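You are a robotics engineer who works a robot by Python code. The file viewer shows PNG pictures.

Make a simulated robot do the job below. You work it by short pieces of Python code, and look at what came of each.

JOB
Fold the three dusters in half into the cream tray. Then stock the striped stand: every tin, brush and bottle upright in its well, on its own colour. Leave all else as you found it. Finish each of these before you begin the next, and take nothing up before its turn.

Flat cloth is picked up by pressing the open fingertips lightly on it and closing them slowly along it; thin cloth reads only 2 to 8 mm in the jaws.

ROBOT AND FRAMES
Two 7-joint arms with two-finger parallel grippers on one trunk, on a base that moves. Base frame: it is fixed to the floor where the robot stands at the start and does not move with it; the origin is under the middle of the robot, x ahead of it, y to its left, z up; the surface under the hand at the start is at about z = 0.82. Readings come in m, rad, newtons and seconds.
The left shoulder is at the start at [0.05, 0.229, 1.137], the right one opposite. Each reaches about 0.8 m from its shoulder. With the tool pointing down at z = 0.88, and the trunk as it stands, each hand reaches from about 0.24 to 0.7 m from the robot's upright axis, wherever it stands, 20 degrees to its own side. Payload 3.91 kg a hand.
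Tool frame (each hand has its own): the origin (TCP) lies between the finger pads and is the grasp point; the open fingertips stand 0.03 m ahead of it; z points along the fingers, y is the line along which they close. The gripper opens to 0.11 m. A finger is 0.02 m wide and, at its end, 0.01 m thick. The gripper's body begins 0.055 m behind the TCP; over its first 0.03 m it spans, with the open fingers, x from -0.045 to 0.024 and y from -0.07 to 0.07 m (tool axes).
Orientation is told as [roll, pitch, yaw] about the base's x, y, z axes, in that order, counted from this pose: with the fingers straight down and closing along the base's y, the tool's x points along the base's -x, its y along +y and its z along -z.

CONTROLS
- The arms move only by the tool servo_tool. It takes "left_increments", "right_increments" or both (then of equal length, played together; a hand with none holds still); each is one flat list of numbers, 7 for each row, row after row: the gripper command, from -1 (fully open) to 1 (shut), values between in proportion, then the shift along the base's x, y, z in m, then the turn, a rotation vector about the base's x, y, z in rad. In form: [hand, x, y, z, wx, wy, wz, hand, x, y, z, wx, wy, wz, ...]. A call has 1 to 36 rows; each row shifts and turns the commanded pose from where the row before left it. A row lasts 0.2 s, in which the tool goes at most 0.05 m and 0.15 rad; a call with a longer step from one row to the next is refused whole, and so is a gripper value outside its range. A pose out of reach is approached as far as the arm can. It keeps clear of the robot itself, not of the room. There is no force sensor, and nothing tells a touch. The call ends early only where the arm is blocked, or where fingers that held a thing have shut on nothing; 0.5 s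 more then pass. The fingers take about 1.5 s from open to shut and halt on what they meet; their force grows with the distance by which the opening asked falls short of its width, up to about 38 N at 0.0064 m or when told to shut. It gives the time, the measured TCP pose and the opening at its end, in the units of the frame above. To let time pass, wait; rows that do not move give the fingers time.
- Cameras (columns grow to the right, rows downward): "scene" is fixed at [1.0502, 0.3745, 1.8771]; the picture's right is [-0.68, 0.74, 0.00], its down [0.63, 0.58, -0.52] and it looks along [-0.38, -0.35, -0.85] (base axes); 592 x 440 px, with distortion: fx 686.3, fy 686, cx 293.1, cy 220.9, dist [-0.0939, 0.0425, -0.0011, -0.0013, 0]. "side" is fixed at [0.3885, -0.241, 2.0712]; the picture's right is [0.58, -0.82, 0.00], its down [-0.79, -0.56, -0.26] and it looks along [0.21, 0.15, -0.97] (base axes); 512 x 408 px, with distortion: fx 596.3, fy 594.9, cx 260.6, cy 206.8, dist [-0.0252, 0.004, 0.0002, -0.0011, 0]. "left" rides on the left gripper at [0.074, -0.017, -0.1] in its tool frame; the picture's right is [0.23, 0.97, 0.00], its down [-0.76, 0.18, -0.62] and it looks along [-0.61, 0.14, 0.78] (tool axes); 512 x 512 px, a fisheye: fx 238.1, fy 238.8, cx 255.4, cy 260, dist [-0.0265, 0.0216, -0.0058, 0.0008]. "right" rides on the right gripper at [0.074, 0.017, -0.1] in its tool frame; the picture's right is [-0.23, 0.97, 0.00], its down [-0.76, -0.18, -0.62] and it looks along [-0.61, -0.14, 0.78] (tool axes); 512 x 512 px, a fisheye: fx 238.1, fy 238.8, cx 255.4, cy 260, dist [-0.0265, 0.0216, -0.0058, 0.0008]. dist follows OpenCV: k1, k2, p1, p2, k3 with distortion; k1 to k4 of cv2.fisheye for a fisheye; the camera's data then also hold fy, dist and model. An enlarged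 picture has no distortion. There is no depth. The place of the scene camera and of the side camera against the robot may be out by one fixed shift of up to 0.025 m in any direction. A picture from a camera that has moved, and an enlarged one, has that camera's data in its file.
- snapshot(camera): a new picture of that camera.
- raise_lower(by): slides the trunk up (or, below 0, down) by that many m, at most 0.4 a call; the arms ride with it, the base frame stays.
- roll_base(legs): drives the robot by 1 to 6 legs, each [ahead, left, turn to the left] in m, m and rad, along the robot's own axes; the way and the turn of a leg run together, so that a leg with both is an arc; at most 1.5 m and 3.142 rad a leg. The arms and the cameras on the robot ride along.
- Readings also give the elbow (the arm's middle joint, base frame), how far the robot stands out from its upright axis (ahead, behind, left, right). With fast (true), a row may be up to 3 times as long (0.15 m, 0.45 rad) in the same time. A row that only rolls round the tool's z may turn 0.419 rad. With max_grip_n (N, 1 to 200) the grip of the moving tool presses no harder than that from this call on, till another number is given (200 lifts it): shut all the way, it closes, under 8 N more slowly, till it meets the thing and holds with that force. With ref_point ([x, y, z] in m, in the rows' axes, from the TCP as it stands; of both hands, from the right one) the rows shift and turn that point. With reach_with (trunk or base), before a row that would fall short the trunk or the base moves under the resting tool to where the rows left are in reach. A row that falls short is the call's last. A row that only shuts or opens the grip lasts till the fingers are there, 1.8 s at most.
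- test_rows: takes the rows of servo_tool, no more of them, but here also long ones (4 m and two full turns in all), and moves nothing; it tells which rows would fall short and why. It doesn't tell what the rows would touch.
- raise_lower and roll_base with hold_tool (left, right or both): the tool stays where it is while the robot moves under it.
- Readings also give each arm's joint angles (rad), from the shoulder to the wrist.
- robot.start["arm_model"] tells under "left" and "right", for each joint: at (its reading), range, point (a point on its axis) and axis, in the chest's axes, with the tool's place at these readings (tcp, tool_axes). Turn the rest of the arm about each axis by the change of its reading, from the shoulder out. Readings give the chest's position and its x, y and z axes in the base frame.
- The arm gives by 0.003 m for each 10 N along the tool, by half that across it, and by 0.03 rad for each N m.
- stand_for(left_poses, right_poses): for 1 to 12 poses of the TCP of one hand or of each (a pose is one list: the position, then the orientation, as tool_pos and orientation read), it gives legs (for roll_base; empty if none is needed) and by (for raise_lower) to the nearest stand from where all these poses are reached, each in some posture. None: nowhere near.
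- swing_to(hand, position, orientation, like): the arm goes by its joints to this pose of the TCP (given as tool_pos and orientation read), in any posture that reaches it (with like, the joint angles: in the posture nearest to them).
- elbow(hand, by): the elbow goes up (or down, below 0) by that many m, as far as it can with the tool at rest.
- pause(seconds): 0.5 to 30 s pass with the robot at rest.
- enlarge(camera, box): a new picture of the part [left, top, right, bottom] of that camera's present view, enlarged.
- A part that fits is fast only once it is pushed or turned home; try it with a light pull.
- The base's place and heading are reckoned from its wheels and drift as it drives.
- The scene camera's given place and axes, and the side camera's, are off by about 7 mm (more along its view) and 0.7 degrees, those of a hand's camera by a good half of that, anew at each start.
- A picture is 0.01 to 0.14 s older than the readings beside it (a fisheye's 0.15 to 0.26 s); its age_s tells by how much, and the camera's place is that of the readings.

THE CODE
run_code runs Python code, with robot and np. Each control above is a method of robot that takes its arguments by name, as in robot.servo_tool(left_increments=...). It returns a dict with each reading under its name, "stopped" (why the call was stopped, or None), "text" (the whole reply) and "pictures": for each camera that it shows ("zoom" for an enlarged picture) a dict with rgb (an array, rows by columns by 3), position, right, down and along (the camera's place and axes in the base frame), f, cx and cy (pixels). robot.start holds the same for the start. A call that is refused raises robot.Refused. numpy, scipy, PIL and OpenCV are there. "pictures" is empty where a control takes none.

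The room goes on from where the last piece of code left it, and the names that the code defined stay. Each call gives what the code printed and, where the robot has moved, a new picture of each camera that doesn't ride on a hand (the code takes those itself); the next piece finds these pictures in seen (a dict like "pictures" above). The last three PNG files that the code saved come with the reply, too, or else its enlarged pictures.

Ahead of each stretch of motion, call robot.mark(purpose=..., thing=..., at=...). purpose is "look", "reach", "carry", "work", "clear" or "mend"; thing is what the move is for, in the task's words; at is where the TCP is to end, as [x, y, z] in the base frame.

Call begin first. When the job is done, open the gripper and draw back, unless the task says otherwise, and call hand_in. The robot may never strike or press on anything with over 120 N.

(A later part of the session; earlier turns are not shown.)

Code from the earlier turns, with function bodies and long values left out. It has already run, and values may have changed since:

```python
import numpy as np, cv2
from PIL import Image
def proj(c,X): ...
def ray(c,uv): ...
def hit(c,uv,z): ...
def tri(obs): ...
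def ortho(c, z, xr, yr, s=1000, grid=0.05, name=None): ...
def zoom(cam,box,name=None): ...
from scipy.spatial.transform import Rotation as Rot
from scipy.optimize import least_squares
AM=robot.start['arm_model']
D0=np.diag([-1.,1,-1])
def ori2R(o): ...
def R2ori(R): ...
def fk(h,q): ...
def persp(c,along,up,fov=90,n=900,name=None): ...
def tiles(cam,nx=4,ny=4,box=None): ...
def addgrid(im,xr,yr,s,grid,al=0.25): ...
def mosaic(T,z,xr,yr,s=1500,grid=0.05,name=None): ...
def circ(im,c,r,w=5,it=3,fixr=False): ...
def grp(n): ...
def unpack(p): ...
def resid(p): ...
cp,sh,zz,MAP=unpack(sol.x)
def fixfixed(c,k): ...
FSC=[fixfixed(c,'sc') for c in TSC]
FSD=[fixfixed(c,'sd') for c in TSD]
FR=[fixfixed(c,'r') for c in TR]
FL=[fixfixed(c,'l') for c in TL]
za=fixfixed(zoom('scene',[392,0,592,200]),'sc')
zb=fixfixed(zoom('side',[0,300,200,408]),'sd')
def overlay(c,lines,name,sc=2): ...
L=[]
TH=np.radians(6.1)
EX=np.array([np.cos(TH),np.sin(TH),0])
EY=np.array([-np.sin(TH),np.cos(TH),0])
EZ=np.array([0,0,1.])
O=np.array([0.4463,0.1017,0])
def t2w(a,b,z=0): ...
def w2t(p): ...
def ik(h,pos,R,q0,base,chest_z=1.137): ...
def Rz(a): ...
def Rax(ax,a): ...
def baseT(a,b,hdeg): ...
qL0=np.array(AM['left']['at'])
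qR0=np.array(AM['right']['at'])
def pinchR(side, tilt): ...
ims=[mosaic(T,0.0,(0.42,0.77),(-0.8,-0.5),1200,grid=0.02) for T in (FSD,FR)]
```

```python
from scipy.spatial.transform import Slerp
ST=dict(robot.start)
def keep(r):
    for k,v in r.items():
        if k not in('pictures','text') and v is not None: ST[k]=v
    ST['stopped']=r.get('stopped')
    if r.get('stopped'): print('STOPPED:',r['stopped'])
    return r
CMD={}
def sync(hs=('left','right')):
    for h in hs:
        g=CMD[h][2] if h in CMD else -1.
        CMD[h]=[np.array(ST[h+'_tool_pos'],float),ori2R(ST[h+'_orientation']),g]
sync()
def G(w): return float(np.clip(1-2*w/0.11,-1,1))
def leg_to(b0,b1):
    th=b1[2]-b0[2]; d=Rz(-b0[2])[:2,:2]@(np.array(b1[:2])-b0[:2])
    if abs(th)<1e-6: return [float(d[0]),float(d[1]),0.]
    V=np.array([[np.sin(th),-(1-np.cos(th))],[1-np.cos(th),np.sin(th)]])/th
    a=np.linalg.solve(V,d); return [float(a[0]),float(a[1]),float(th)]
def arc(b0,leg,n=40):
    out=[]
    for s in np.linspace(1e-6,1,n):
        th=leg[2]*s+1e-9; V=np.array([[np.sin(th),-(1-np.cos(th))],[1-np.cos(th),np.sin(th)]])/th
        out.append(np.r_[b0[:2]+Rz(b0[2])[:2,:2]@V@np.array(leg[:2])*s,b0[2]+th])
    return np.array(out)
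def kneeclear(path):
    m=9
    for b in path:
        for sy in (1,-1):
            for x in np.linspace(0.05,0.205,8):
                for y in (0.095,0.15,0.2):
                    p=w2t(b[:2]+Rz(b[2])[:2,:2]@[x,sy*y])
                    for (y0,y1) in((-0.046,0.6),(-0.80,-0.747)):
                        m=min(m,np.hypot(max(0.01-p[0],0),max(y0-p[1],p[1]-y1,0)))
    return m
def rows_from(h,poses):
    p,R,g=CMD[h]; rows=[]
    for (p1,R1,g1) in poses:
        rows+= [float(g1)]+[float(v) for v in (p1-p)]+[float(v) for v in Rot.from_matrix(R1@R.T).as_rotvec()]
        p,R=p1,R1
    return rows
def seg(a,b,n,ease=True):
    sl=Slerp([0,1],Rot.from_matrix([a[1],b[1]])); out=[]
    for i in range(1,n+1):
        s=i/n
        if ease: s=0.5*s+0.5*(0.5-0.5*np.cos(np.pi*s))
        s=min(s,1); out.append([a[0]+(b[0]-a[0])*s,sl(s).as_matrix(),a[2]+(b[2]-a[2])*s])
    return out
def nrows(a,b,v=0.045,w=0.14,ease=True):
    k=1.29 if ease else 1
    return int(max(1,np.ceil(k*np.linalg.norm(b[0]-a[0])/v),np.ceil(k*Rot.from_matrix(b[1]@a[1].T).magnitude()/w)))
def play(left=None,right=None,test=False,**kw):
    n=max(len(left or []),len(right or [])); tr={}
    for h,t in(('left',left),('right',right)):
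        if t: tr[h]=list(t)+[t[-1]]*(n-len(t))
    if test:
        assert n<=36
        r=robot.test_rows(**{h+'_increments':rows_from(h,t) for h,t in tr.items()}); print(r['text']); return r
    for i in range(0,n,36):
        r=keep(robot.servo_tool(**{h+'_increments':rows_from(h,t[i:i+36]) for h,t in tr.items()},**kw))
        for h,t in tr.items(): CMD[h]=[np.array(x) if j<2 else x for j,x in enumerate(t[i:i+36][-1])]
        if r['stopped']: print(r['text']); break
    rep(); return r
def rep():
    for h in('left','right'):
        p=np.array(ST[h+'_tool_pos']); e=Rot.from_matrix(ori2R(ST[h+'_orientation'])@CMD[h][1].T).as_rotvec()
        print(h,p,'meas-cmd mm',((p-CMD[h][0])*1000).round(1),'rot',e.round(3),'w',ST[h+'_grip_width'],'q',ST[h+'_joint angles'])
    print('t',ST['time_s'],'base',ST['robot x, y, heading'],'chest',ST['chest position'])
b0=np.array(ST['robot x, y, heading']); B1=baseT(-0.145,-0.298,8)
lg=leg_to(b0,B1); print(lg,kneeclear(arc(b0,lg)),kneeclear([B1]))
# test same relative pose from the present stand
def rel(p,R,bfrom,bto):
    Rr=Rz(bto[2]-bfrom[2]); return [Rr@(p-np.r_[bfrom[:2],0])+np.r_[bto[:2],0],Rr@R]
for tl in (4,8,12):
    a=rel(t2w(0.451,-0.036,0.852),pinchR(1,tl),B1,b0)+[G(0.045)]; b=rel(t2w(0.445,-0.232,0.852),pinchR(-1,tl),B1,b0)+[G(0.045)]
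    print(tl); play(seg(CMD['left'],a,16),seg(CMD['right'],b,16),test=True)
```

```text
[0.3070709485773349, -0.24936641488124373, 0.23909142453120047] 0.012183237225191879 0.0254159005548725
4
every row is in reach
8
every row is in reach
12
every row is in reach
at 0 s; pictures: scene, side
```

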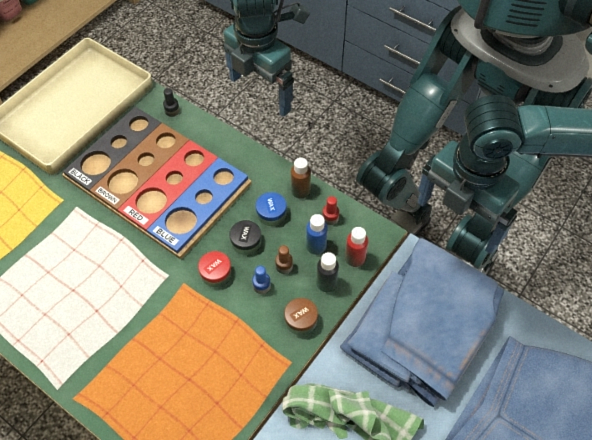

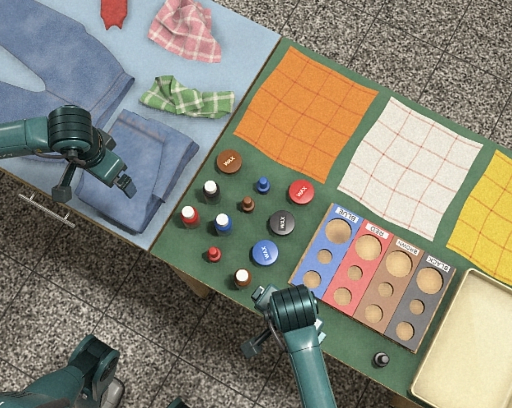

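```python
Bm=np.r_[B1[:2]-0.06*np.array([np.cos(B1[2]),np.sin(B1[2])]),B1[2]]
legs=[leg_to(b0,Bm),[0.06,0,0]]; print(legs,kneeclear(arc(b0,legs[0])))
robot.mark(purpose='reach',thing='orange duster',at=[float(v) for v in t2w(0.448,-0.134,0.852)])
r=keep(robot.roll_base(legs=legs)); print(r['text']); sync(); print('want',B1)
```

```text
[[0.24735704481192713, -0.25653915761717977, 0.23909142453120047], [0.06, 0, 0]] 0.05177249279239139
STOPPED: stopped in leg 2: the robot was blocked; the commanded pose is now the measured one
time_s: 5.4
left_tool_pos: [0.754, 0.1146, 1.0531]
left_orientation: [0.003, 0.009, 0.241]
left_grip_width: 0.1102
left_joint angles: [1.913, 0.682, -1.738, 1.52, -1.306, 1.644, -2.321]
left_elbow: [0.4939, 0.2619, 1.2189]
right_tool_pos: [0.8372, -0.2977, 1.0031]
right_orientation: [0.007, 0.004, 0.242]
right_grip_width: 0.1102
right_joint angles: [1.63, 0.789, -1.475, 1.667, -1.51, 1.7, -2.255]
right_elbow: [0.6919, -0.559, 1.1533]
trunk travel left (down, up): [-0.357, 0.146]
robot x, y, heading: [0.3127, -0.2024, 0.249]
stands out: [0.56, 0.3, 0.48, 0.5]
chest position: [0.3134, -0.2054, 1.1371]
chest axes: [[0.9699, 0.2435, -0.0005], [-0.2435, 0.9699, 0.0], [0.0005, 0.0001, 1.0]]
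stopped in leg 2: the robot was blocked; the commanded pose is now the measured one
want [ 0.33378769 -0.210021    0.24609142]
at 5 s; pictures: scene, side
```

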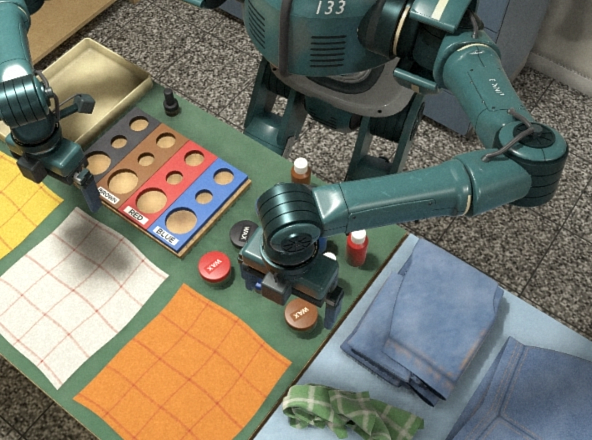

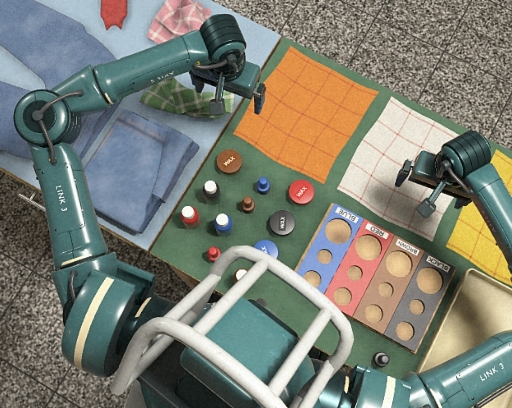

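```python
print(w2t(ST['robot x, y, heading'][:2]))
zs=fixfixed(zoom('scene',[220,30,450,260],'a.png'),'sc')
T1=[fixfixed(c,'sc') for c in tiles('scene')]
a=mosaic(T1,0.823,(0.42,1.12),(-0.75,0.17),1000,grid=0); b=mosaic(FSC,0.823,(0.42,1.12),(-0.75,0.17),1000,grid=0)
Image.fromarray(np.dstack([a.mean(2),b.mean(2),b.mean(2)]).astype(np.uint8)).save('b.png')
l=robot.snapshot(camera='left')['pictures']['left']; r=robot.snapshot(camera='right')['pictures']['right']
Image.fromarray(np.hstack([l['rgb'],r['rgb']])).resize((1536,768),Image.LANCZOS).save('c.png')
```

```text
[-0.16515845 -0.28818129]
at 5 s; pictures: a.png, b.png, c.png
```

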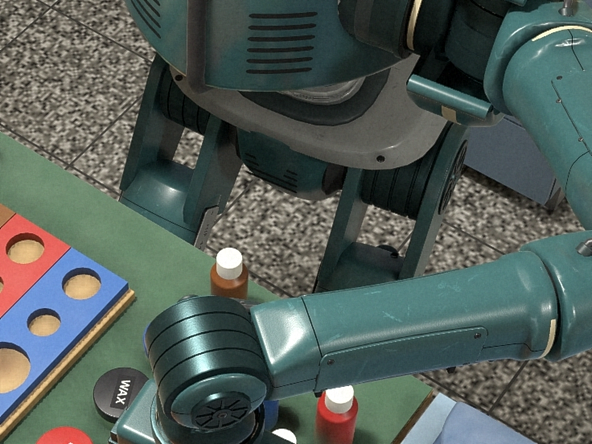

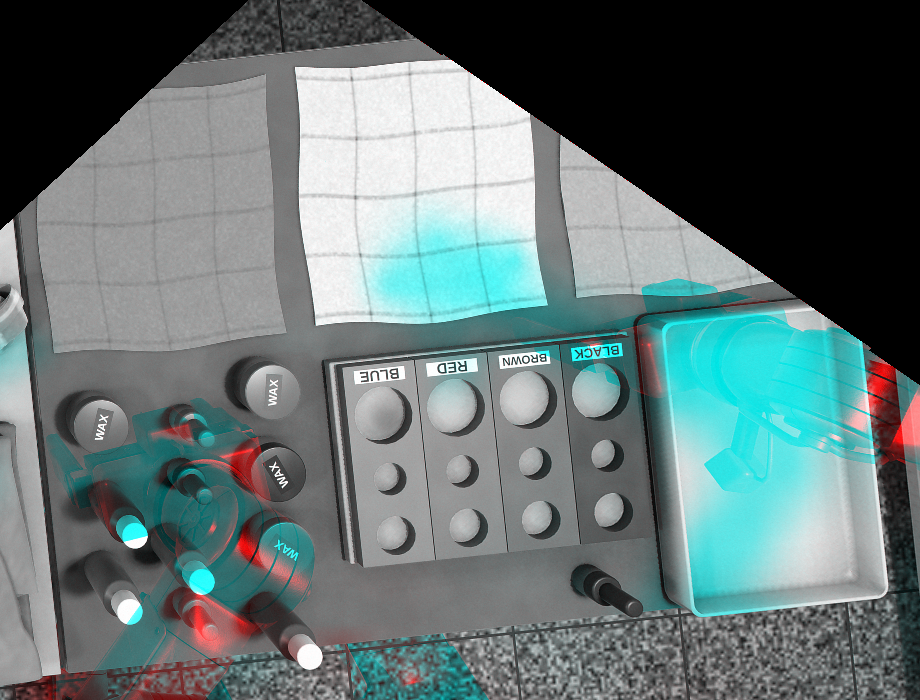

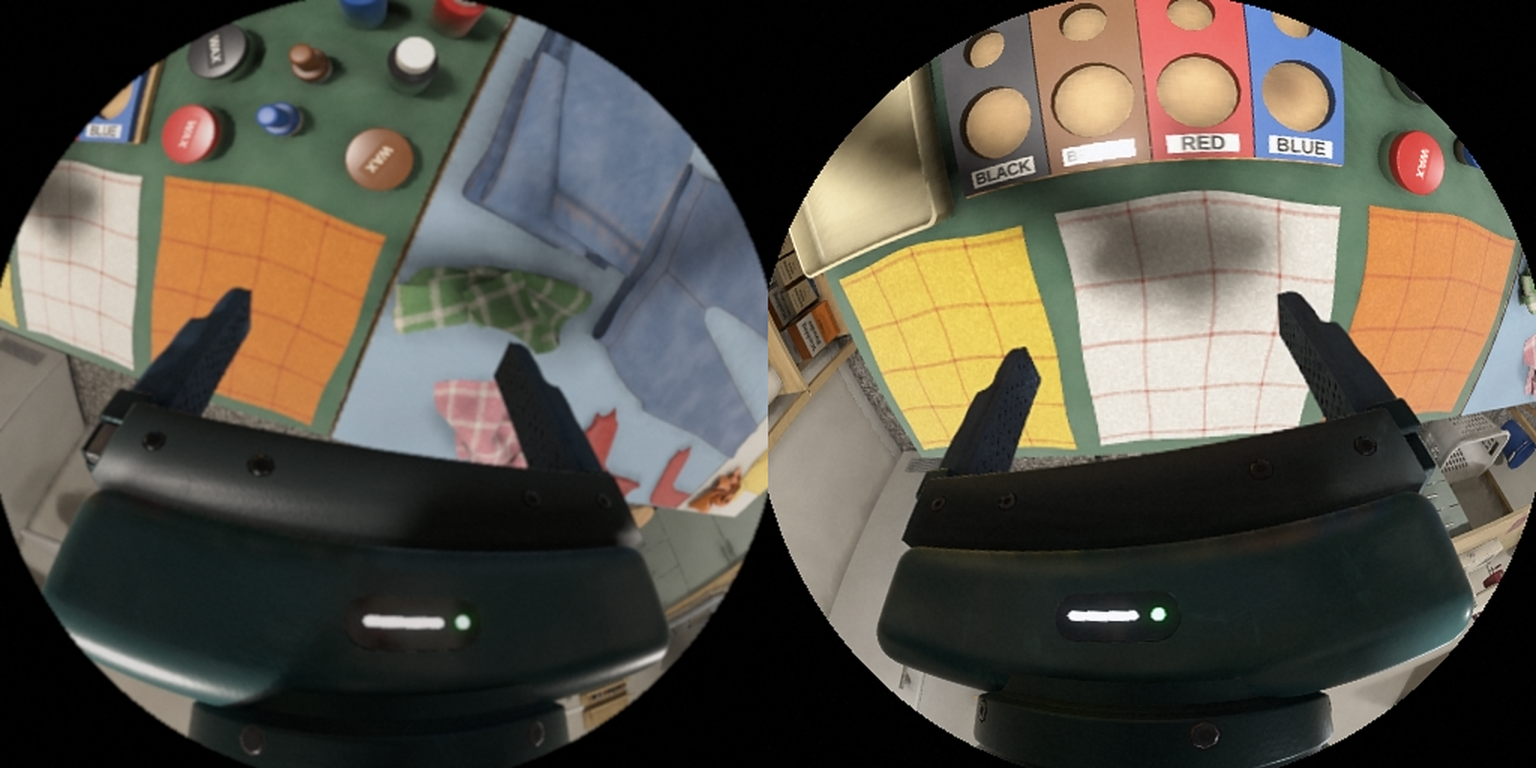

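```python
def patch(T,X,half,s=2000):
    n=int(round(half*s)); return mosaic(T,X[2],(X[0]-(n+1)/s,X[0]+n/s),(X[1]-(n+1)/s,X[1]+n/s),s,grid=0)
def hp(im):
    g=np.log(im[...,1].astype(np.float32)+12); g=cv2.GaussianBlur(g,(0,0),1.5); return g-cv2.GaussianBlur(g,(0,0),8)
# cloth features from the side camera (pixels of the 1600 px/m view)
wpx=[(562,125),(655,117),(751,112),(570,220),(665,212),(758,205),(569,316),(665,311),(762,298),(577,409),(671,408),(765,392),(593,503),(689,504),(782,488),
     (472,107),(842,75),(505,519),(875,488),(479,313),(854,287),(481,217),(847,190),(489,408),(857,381)]
FE=[]
for nm,d in(('o',(-0.0273,0.2619)),('w',(0,0)),('y',(0.0272,-0.2612))):
    for u,v in wpx:
        X=np.array([1.12-v/1600+d[0],0.17-u/1600+d[1],0.823])
        for T in (FSD,FSC):
            p=patch(T,X,0.014)
            if (p.max(2)>0).all(): FE.append(dict(n=nm,X=X,t=hp(p))); break
for n,X in MAP.items():
    if n[:2] in('wt','wr','wb'): FE.append(dict(n=n,X=X,r={'wt':0.0281,'wr':0.0159,'wb':0.0188}[n[:2]]))
print(len(FE))
def moved(T,dp,dr):
    R=Rot.from_rotvec(dr).as_matrix(); out=[]
    for c in T:
        c=dict(c); c['position']=c['position']+dp
        for a in('right','down','along'): c[a]=R@c[a]
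        out.append(c)
    return out
def localize(T,use,search=0.015,sp=0.01,sr=0.01,x0=None,verbose=True,thr=0.72):
    x=np.zeros(6) if x0 is None else np.array(x0,float); xp=x.copy(); C0=T[0]['position']
    for it in range(3):
        Tm=moved(T,x[:3],x[3:]); Rm=Rot.from_rotvec(x[3:]).as_matrix(); ob=[]
        for f in FE:
            if not use(f): continue
            X=f['X']
            if np.linalg.norm((X-Tm[0]['position'])[:2])>2.2*(Tm[0]['position'][2]-X[2]): continue
            if 't' in f:
                p=patch(Tm,X,0.014+search)
                if (p.max(2)==0).mean()>0.05: continue
                m=cv2.matchTemplate(hp(p),f['t'],cv2.TM_CCOEFF_NORMED); _,mx,_,(u,v)=cv2.minMaxLoc(m)
                if mx<thr or min(u,v)==0 or max(u,v)>=m.shape[0]-1: continue
                du=(m[v,u-1]-m[v,u+1])/(2*(m[v,u-1]-2*m[v,u]+m[v,u+1])); dv=(m[v-1,u]-m[v+1,u])/(2*(m[v-1,u]-2*m[v,u]+m[v+1,u]))
                c0=(m.shape[0]-1)/2; Y=X-np.array([v+dv-c0,u+du-c0,0])/2000
            else:
                if it==0 and search>0.005: continue
                p=patch(Tm,X,f['r']+0.008); n=p.shape[0]//2
                if (p.max(2)==0).mean()>0.1: continue
                c,r_,q=circ(p,(n,n),f['r']*2000,w=3,fixr=False)
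                if q<0.7 or abs(r_/2000-f['r'])>0.001: continue
                Y=X-np.array([c[1]-n,c[0]-n,0])/2000
            w=Rm.T@(Y-Tm[0]['position']); ob.append((X,w/np.linalg.norm(w),f['n']))
        if len(ob)<3: print('too few',len(ob)); return x,None
        def res(p):
            R=Rot.from_rotvec(p[3:]).as_matrix(); C=C0+p[:3]; r=[]
            for X,w,_ in ob:
                ww=R@w; r+=list((C+ww*(X[2]-C[2])/ww[2]-X)[:2]/0.0005)
            return np.r_[r,(p[:3]-xp[:3])/sp,(p[3:]-xp[3:])/sr]
        s=least_squares(res,x,loss='soft_l1'); s=least_squares(res,s.x,loss='cauchy'); x=s.x; search=min(search,0.005)
    e=np.hypot(*s.fun[:2*len(ob)].reshape(-1,2).T)*0.5
    sd=np.sqrt(np.diag(np.linalg.inv(s.jac.T@s.jac)))
    if verbose: print('n',len(ob),'med err mm',np.median(e).round(2),'dp mm',(x[:3]*1000).round(1),'dr mrad',(x[3:]*1000).round(1),'sd',(sd*1000).round(1))
    return x,sd
def handT(h): return tiles(h,4,3,[20,10,492,330])
LOG=[]
for h in('left','right'):
    T=handT(h); x,sd=localize(T,lambda f:True); LOG.append((h,dict(ST),T,x,sd))
B=np.array(ST['robot x, y, heading'])
for tl in (10,15):
  for cz in (1.137,1.09):
    ql,el,_=ik('left',t2w(0.451,-0.036,0.852),pinchR(1,tl),qL0+[0,0,0,0,0,0,1.5],B,cz); qr,er,_=ik('right',t2w(0.445,-0.232,0.852),pinchR(-1,tl),qR0+[0,0,0,0,0,0,1.5],B,cz)
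    print(tl,cz,ql.round(2),round(el,4),qr.round(2),round(er,4))
```

```text
73
n 44 med err mm 0.31 dp mm [10.3 -2.6  2.4] dr mrad [-1.4 -1.8 -5.4] sd [0.5 0.4 0.4 1.  1.2 0.7]
n 51 med err mm 0.27 dp mm [ 5.4 -4.4 -0.6] dr mrad [-0.1 -3.7 -1.1] sd [0.4 0.3 0.2 0.7 1.1 0.5]
10 1.137 [ 1.43  0.09 -1.71  0.29 -1.29  1.38 -1.54] 0.0 [ 1.38  0.04 -1.52  0.67 -1.59  1.33 -0.82] 0.0
10 1.09 [ 1.52  0.16 -1.71  0.45 -1.29  1.44 -1.45] 0.0 [ 1.45  0.07 -1.5   0.74 -1.57  1.4  -0.78] 0.0
15 1.137 [ 1.41  0.03 -1.69  0.13 -1.2   1.41 -1.66] 0.0002 [ 1.36  0.1  -1.49  0.73 -1.56  1.28 -0.83] 0.0
15 1.09 [ 1.5   0.17 -1.66  0.41 -1.24  1.44 -1.51] 0.0 [ 1.43  0.13 -1.47  0.8  -1.54  1.35 -0.79] 0.0
at 5 s; pictures: 137_zoom.png, 138_zoom.png, 139_zoom.png
```

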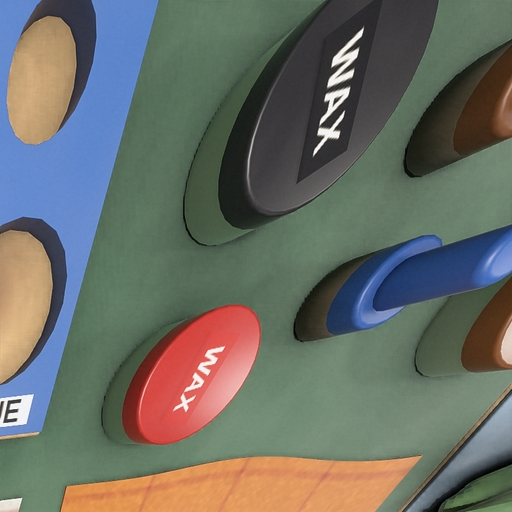

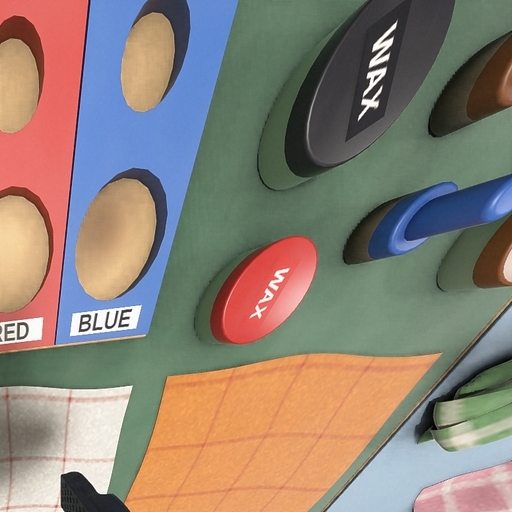

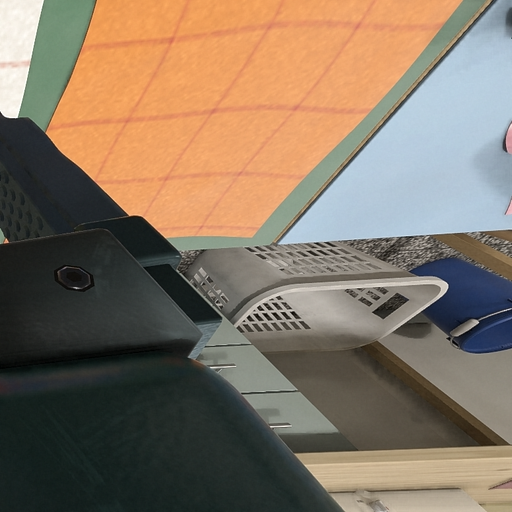

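```python
def toolcam(c,h,st=None):
    st=st or ST; R=ori2R(st[h+'_orientation']); p=np.array(st[h+'_tool_pos']); c=dict(c)
    c['position']=R.T@(c['position']-p)
    for a in('right','down','along'): c[a]=R.T@c[a]
    return c
FZ={}; ims=[]
for h in('left','right'):
    s=toolcam(robot.snapshot(camera=h)['pictures'][h],h); print(h,s['position'].round(4),s['right'].round(4),s['along'].round(4)); row=[]
    for sy in(-1,1):
        uv=proj(s,np.array([0,sy*0.058,0.018])); b=[int(uv[0]-32),int(uv[1]-32),int(uv[0]+32),int(uv[1]+32)]
        z=toolcam(zoom(h,b),h); FZ[h,sy]=z; w=ST[h+'_grip_width']/2
        L=[([[0.01,sy*w,-0.02],[0.01,sy*w,0.03],[-0.01,sy*w,0.03],[-0.01,sy*w,-0.02]],(255,255,0)),([[0.01,sy*w,0.03],[0.01,sy*(w+0.01),0.03],[0.01,sy*(w+0.01),0.0]],(255,0,255))]
        z2=dict(z); z2['rgb']=(255*(z['rgb']/255.)**0.55).astype(np.uint8)
        row.append(overlay(z2,L,'t.png',1))
    ims.append(np.hstack(row))
import os; os.remove('t.png')
Image.fromarray(np.vstack(ims)).save('a.png')
```

```text
left [ 0.0736 -0.0162 -0.1   ] [2.275e-01 9.737e-01 4.000e-04] [-0.6074  0.1416  0.7817]
right [ 0.0735  0.0173 -0.1004] [-2.263e-01  9.741e-01  9.000e-04] [-0.6071 -0.1418  0.7818]
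at 5 s; pictures: a.png
```

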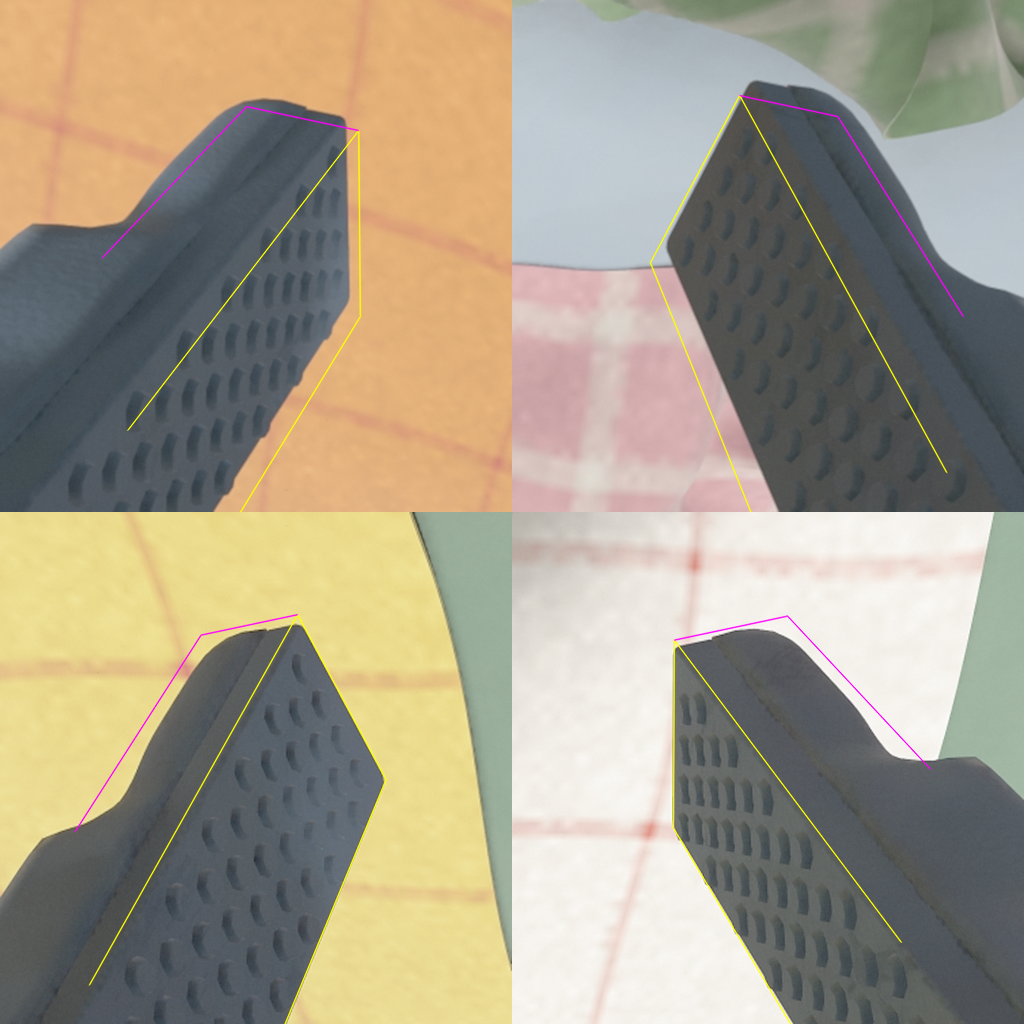

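```python
tp={('left',-1):[(347,119),(350,302)],('left',1):[(238,79),(154,246)],('right',-1):[(300,110),(385,269)],('right',1):[(163,135),(162,317)]}
def fres(p):
    r=[]
    for i,h in enumerate(('left','right')):
        x=p[6*i:6*i+6]
        for sy in(-1,1):
            c=moved([FZ[h,sy]],x[:3],x[3:])[0]
            for sx,uv in zip((1,-1),tp[h,sy]): r+=list((proj(c,np.array([sx*p[12],sy*0.0551,0.03]))-uv)/2)
        r+=list(x[:3]/0.004)+list(x[3:]/0.003)
    return np.array(r)
s=least_squares(fres,np.r_[np.zeros(12),0.01]); print((s.x*1000).round(2),np.abs(s.fun).max())
MOUNT={}
for i,h in enumerate(('left','right')):
    c=moved([FZ[h,1]],s.x[6*i:6*i+3],s.x[6*i+3:6*i+6])[0]; MOUNT[h]=(c['position'],np.c_[c['right'],c['down'],c['along']])
def truetool(h,T,x):
    c=moved(T[:1],x[:3],x[3:])[0]; A=np.c_[c['right'],c['down'],c['along']]
    R=Rot.from_matrix(A@MOUNT[h][1].T).as_matrix(); return c['position']-R@MOUNT[h][0],R
def mountx(h,T,st=None,off=np.zeros(3),yaw=0.):
    # x (dp,dr) that puts camera T on its calibrated mount, tool = told + off
    st=st or ST; R=Rz(yaw)@ori2R(st[h+'_orientation']); p=np.array(st[h+'_tool_pos'])+off; c=T[0]
    A=np.c_[c['right'],c['down'],c['along']]
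    return np.r_[p+R@MOUNT[h][0]-c['position'],Rot.from_matrix(R@MOUNT[h][1]@A.T).as_rotvec()]
OFF={}
for h,st,T,x,sd in LOG:
    p,R=truetool(h,T,x); OFF[h]=p-st[h+'_tool_pos']; print(h,'true-told mm',(OFF[h]*1000).round(1),(Rot.from_matrix(R@ori2R(st[h+'_orientation']).T).as_rotvec()*1000).round(1))
# pinch points: on the middle stripe, 19 mm in from the side edges
PIN={'o':(t2w(0.4505,-0.036),t2w(0.4437,-0.232))}
im=mosaic(FSD,0.823,(0.74,1.08),(-0.15,0.17),2000,grid=0)
for p in PIN['o']: cv2.drawMarker(im,(int((0.17-p[1])*2000),int((1.08-p[0])*2000)),(0,0,255),0,30,1)
Image.fromarray(im).save('a.png')
TILT={'left':8,'right':13}
hl=[PIN['o'][0]+[0,0,0.885]-OFF['left'],pinchR(1,TILT['left']),G(0.045)]; hr=[PIN['o'][1]+[0,0,0.885]-OFF['right'],pinchR(-1,TILT['right']),G(0.045)]
dl=[hl[0]-[0,0,0.035],hl[1],hl[2]]; dr=[hr[0]-[0,0,0.035],hr[1],hr[2]]
n=max(nrows(CMD['left'],hl),nrows(CMD['right'],hr)); print(n)
play(seg(CMD['left'],hl,n)+seg(hl,dl,2),seg(CMD['right'],hr,n)+seg(hr,dr,2),test=True)
print(ik('left',dl[0],dl[1],qL0+[0,0,0,0,0,0,1.5],B),ik('right',dr[0],dr[1],qR0+[0,0,0,0,0,0,1.5],B))
```

```text
[-2.46  0.46  1.7  -2.31  0.24  5.08  0.29 -0.02  0.28 -0.14  0.21  0.33
  9.63] 1.6925489843422712
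left true-told mm [ 8.3 -4.   4.2] [-3.5 -2.5 -0.3]
right true-told mm [ 6.1 -4.4 -0. ] [-0.2 -4.  -0.8]
16
every row is in reach
(array([ 1.43766278,  0.17648192, -1.73757787,  0.48266726, -1.32161717,
        1.34570329, -1.43734428]), np.float64(2.991151856338804e-07), np.float64(5.944071383380268e-07)) (array([ 1.36317155,  0.08762033, -1.5055163 ,  0.75181937, -1.58453333,
        1.28960695, -0.79261397]), np.float64(1.362829968265171e-07), np.float64(2.2357942659899637e-07))
at 5 s; pictures: scene, side, a.png
```

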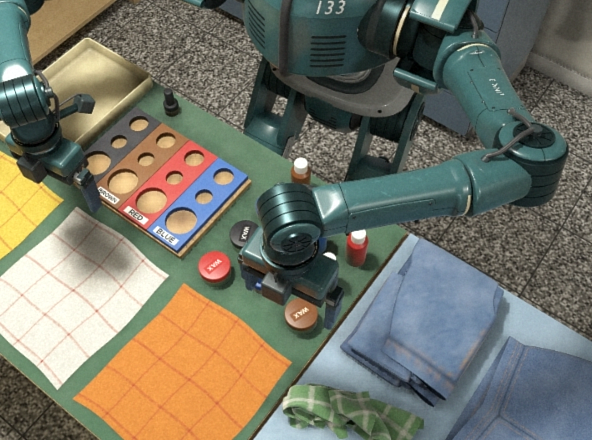

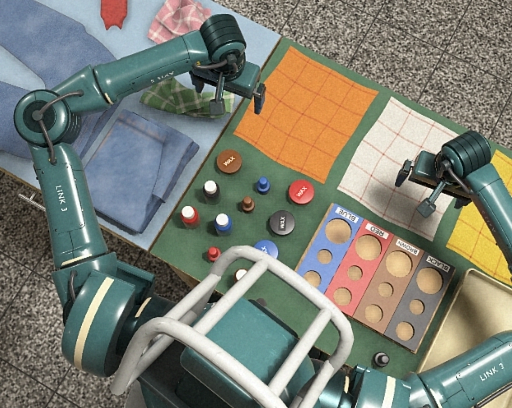

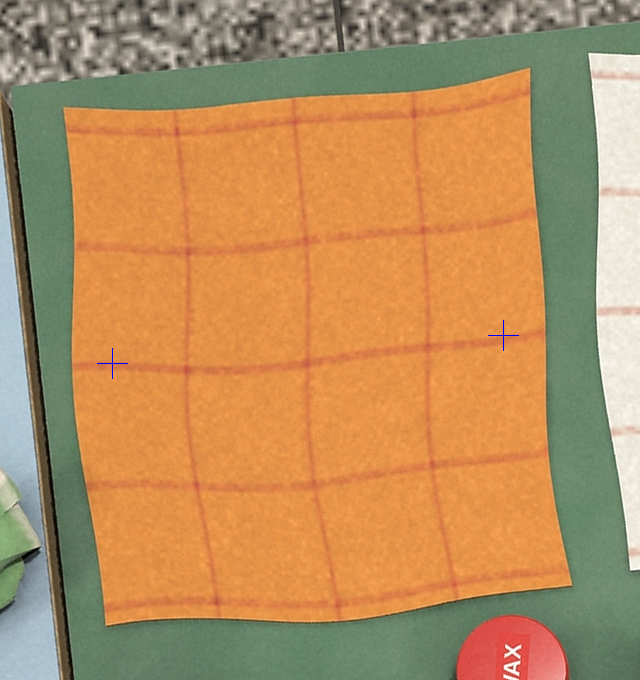

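```python
PIN['o']=(t2w(0.449,-0.038),t2w(0.4437,-0.230))
def tippose(h,tip,R,g): return [np.array(tip)-0.03*R[:,2]-OFF[h],R,g]
hl=tippose('left',PIN['o'][0]+[0,0,0.853],pinchR(1,TILT['left']),G(0.045)); hr=tippose('right',PIN['o'][1]+[0,0,0.853],pinchR(-1,TILT['right']),G(0.045))
robot.mark(purpose='reach',thing='orange duster',at=[float(v) for v in hr[0]])
n=16
play(seg(CMD['left'],hl,n),seg(CMD['right'],hr,n))
def look(h,use,search=0.008,**kw):
    T=handT(h); x0=mountx(h,T,off=OFF[h]); x,sd=localize(T,use,search=search,x0=x0,**kw)
    p,R=truetool(h,T,x); e=Rot.from_matrix(R@ori2R(ST[h+'_orientation']).T).as_rotvec()
    print(h,'true-told mm',((p-ST[h+'_tool_pos'])*1000).round(1),'rot mrad',(e*1000).round(1),'tip',w2t(p+0.03*R[:,2]).round(4))
    return moved(T,x[:3],x[3:]),p,R
LK={h:look(h,lambda f:True) for h in('left','right')}
def hands(name='h.png',sc=1.5):
    l=robot.snapshot(camera='left')['pictures']['left']; r=robot.snapshot(camera='right')['pictures']['right']
    Image.fromarray(np.hstack([l['rgb'][:400],r['rgb'][:400]])).resize((int(1024*sc),int(400*sc)),Image.LANCZOS).save(name)
hands()
```

```text
left [0.8878 0.1192 0.8784] meas-cmd mm [-0.3 -0.6 -0.1] rot [ 0.001  0.002 -0.001] w 0.0439 q [1.513, 0.237, -1.785, 0.59, -1.274, 1.374, -1.391]
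right [ 0.9067 -0.0825  0.8817] meas-cmd mm [ 0.2 -0.3 -0.6] rot [-0.003  0.002  0.001] w 0.0443 q [1.412, 0.106, -1.489, 0.798, -1.573, 1.344, -0.764]
t 9.3 base [0.3128, -0.2024, 0.249] chest [0.3132, -0.2055, 1.1371]
n 14 med err mm 0.18 dp mm [-0.8 -2.5  1.1] dr mrad [-2.5 -7.7  0.2] sd [0.8 1.  0.3 5.7 4.  1.7]
left true-told mm [ 1.3 -4.1  2.6] rot mrad [-3.  -8.6  5.2] tip [ 0.4419 -0.0379  0.8513]
n 19 med err mm 0.28 dp mm [ 0.5 -6.6 -0.4] dr mrad [-4.4 -6.5  1.4] sd [0.4 0.5 0.2 2.4 1.6 1. ]
right true-told mm [ 1.6 -7.1  0. ] rot mrad [-4.8 -7.6  0.2] tip [ 0.4392 -0.2328  0.8524]
at 9 s; pictures: scene, side, h.png
```

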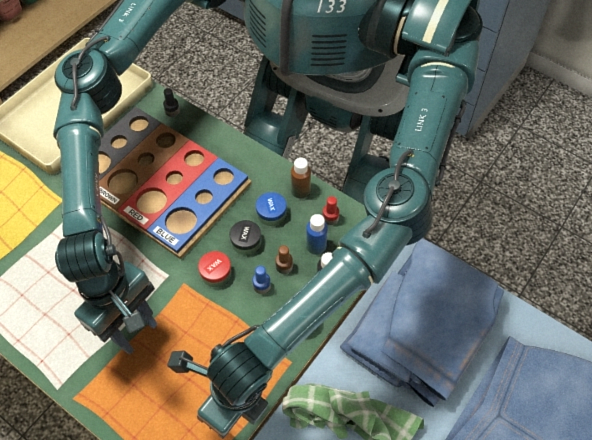

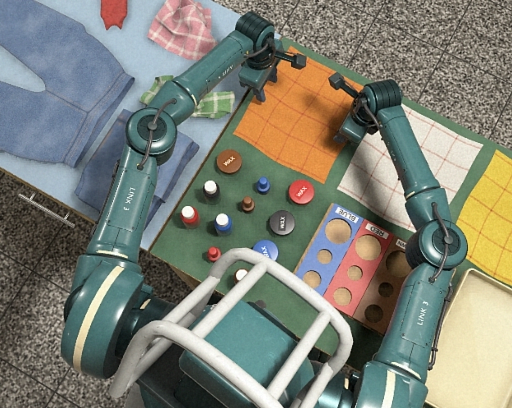

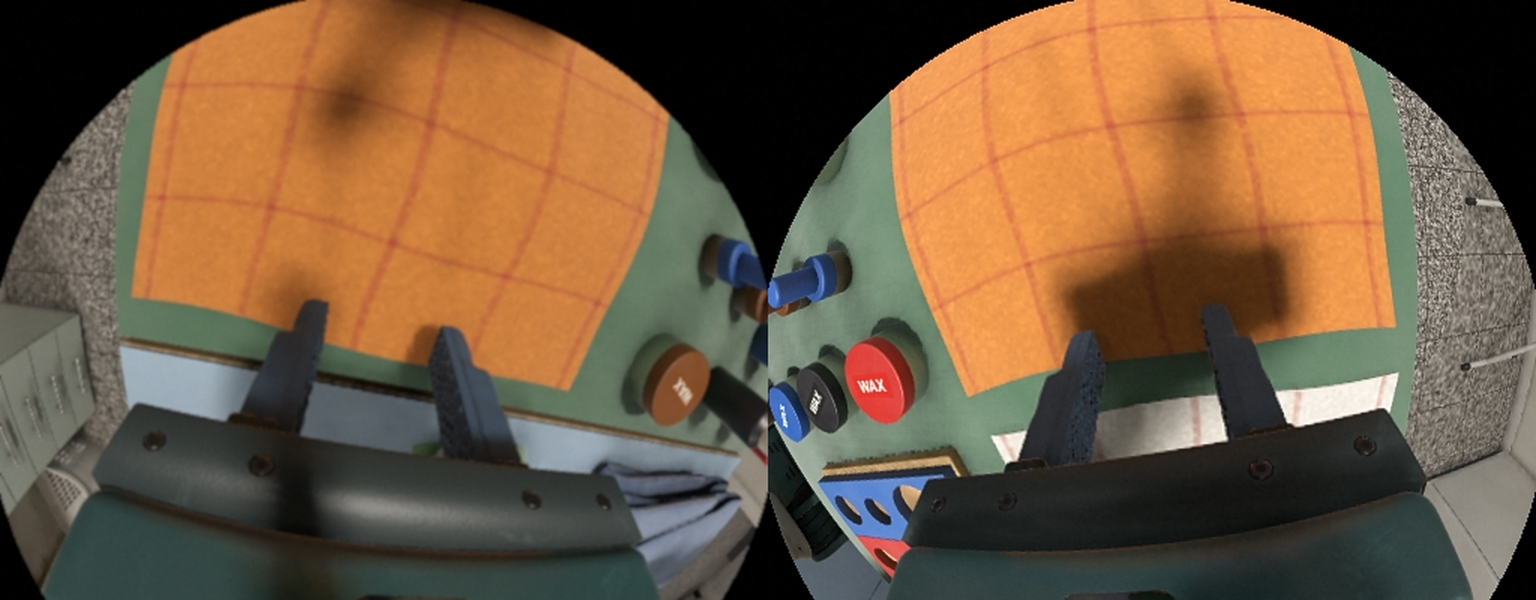

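```python
RERR={}
def upd(h):
    T,p,R=LK[h]; OFF[h]=p-np.array(ST[h+'_tool_pos']); RERR[h]=R@ori2R(ST[h+'_orientation']).T
def tippose(h,tip,R,g):
    return [np.array(tip)-0.03*R[:,2]-OFF[h],RERR[h].T@R,g]
for h in LK: upd(h)
SIDE={'left':1,'right':-1}
tg={h:tippose(h,PIN['o'][i]+[0,0,0.823+0.0096*np.sin(np.radians(TILT[h]))-0.002],pinchR(SIDE[h],TILT[h]),G(0.045)) for i,h in enumerate(('left','right'))}
def descend(h):
    m=[tg[h][0]+[0,0,0.012],tg[h][1],tg[h][2]]
    return seg(CMD[h],m,2,False)+seg(m,tg[h],3,False)
robot.mark(purpose='reach',thing='orange duster',at=[float(v) for v in tg['right'][0]])
play(descend('left'),descend('right'))
hands()
LK2={h:look(h,lambda f:True,search=0.005) for h in('left','right')}
```

```text
left [0.8948 0.12   0.8536] meas-cmd mm [-0.2  0.2  4.2] rot [ 0.007 -0.006  0.005] w 0.0439 q [1.45, 0.136, -1.78, 0.386, -1.274, 1.367, -1.491]
right [ 0.9108 -0.0799  0.8561] meas-cmd mm [-0.3 -0.5  3.7] rot [-0.    -0.004  0.001] w 0.0443 q [1.37, 0.063, -1.492, 0.698, -1.576, 1.302, -0.826]
t 10.6 base [0.3128, -0.2024, 0.249] chest [0.3121, -0.2057, 1.1375]
n 14 med err mm 0.17 dp mm [-0.9 -3.6  0.7] dr mrad [-1.8 -1.8 -2.8] sd [0.6 0.7 0.2 4.4 3.4 1.5]
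left true-told mm [ 0.9 -4.9  2.4] rot mrad [-3.  -4.3  3.2] tip [ 0.4484 -0.0384  0.8263]
n 15 med err mm 0.23 dp mm [-0.1 -7.3 -0.4] dr mrad [-4.3 -8.   1.2] sd [0.6 0.7 0.3 4.1 2.9 1.5]
right true-told mm [ 1.2 -7.6  0. ] rot mrad [-4.6 -8.8  0.1] tip [ 0.4431 -0.2308  0.8269]
at 11 s; pictures: scene, side, h.png
```

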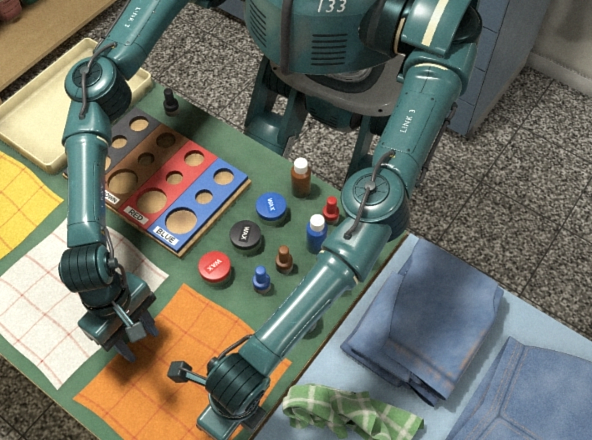

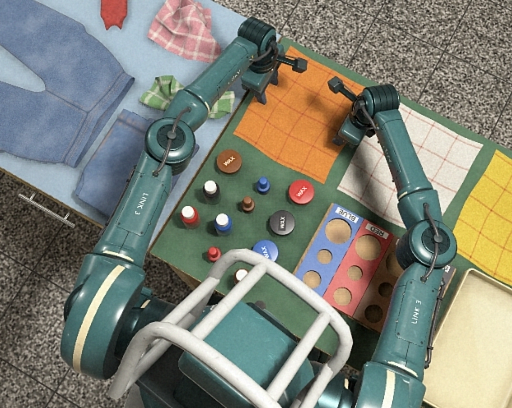

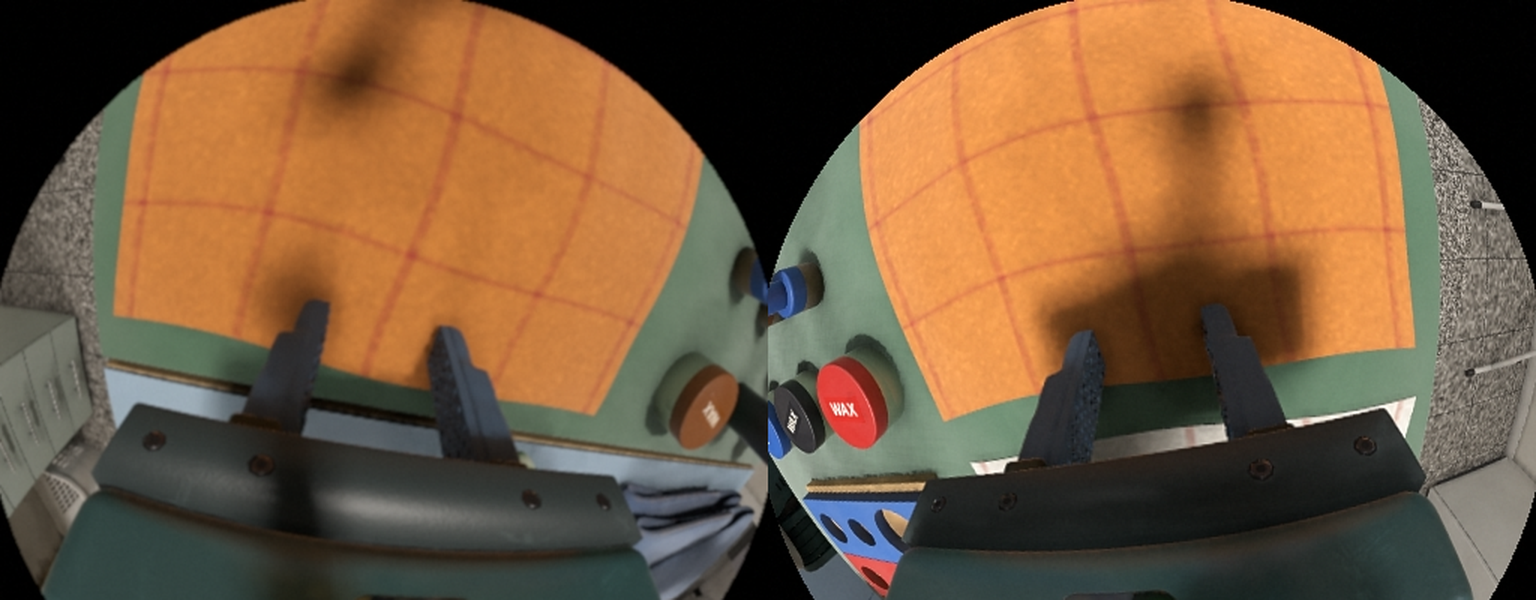

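```python
def closing(h,dz=0.0,n=9,w0=0.045):
    p,R,g=CMD[h]; out=[]
    for i in range(1,n+1): out.append([p+np.array([0,0,dz]),R,G(w0*(1-i/n))])
    return out
robot.mark(purpose='work',thing='orange duster',at=[float(v) for v in CMD['right'][0]])
play(closing('left',0.002),closing('right',0.0015))
hands()
```

```text
left [0.8948 0.1195 0.8538] meas-cmd mm [-0.2 -0.3  2.4] rot [ 0.    -0.005 -0.003] w 0.0022 q [1.45, 0.133, -1.775, 0.379, -1.271, 1.372, -1.503]
right [ 0.911  -0.0799  0.8562] meas-cmd mm [-0.1 -0.5  2.3] rot [ 0.    -0.007  0.001] w 0.0022 q [1.372, 0.065, -1.494, 0.705, -1.578, 1.302, -0.824]
t 14.5 base [0.3128, -0.2024, 0.249] chest [0.3126, -0.2057, 1.1372]
at 15 s; pictures: scene, side, h.png
```

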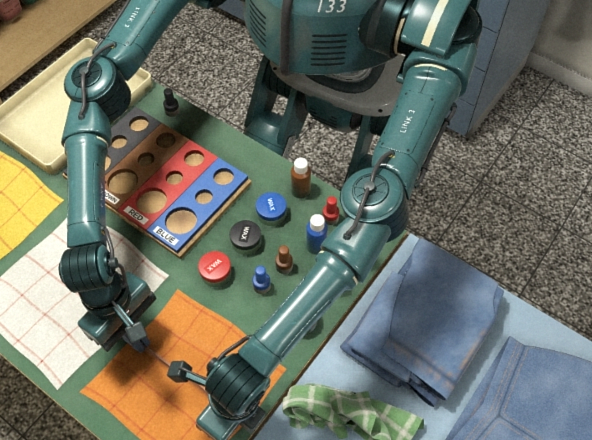

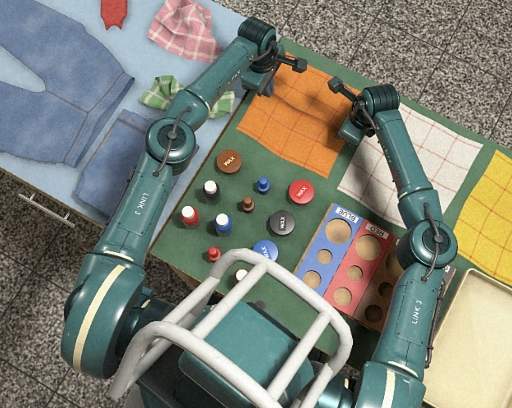

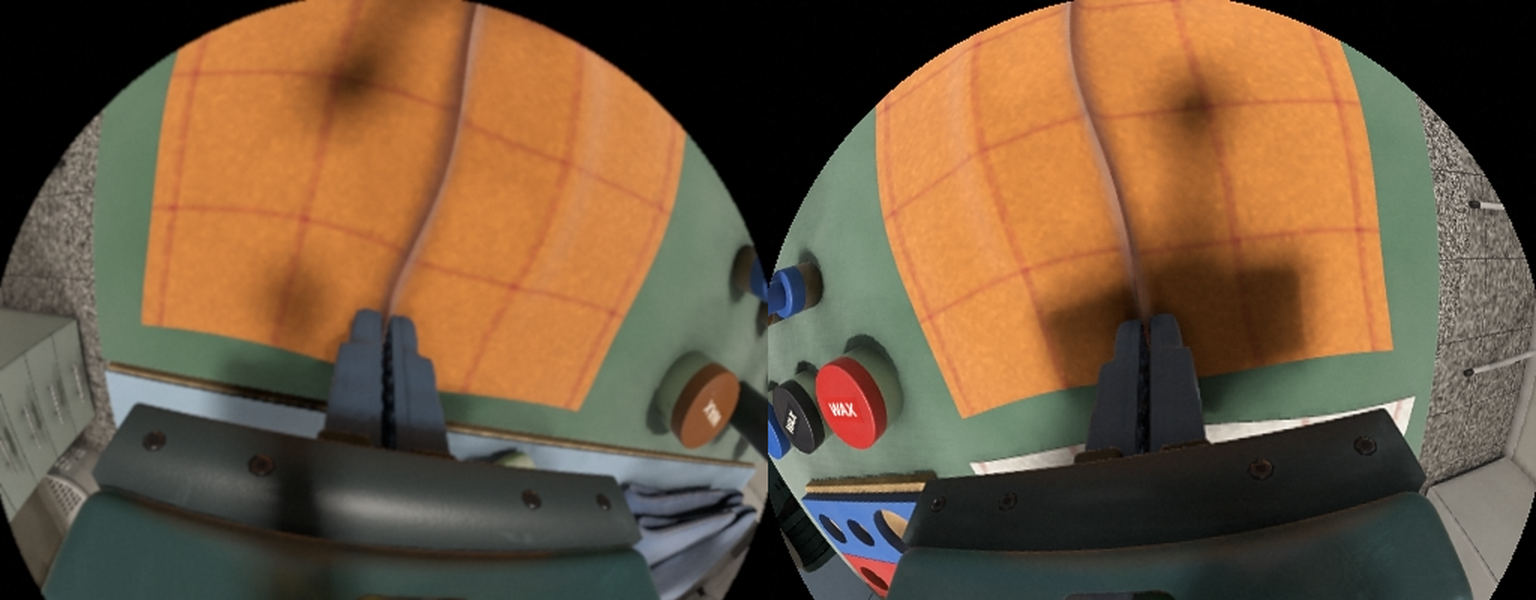

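```python
def shifted(h,d,g=None): return [CMD[h][0]+np.array(d,float),CMD[h][1],CMD[h][2] if g is None else g]
d=np.array([0,0,0.175])-0.012*EX
robot.mark(purpose='work',thing='orange duster',at=[float(v) for v in CMD['right'][0]+d])
play(seg(CMD['left'],shifted('left',d),10),seg(CMD['right'],shifted('right',d),10))
hands()
zoom('scene',[60,230,300,440],'a.png');
```

```text
left [0.8834 0.1184 1.0272] meas-cmd mm [ 0.3 -0.2  0.8] rot [ 0.001 -0.001 -0.003] w 0.0022 q [1.772, 0.25, -1.796, 0.621, -1.183, 1.607, -1.354]
right [ 0.8991 -0.0813  1.0296] meas-cmd mm [-0.  -0.6  0.7] rot [0.003 0.    0.003] w 0.0022 q [1.644, 0.12, -1.403, 0.843, -1.475, 1.576, -0.696]
t 17.0 base [0.3128, -0.2024, 0.249] chest [0.3132, -0.2057, 1.1361]
at 17 s; pictures: scene, side, h.png, a.png
```

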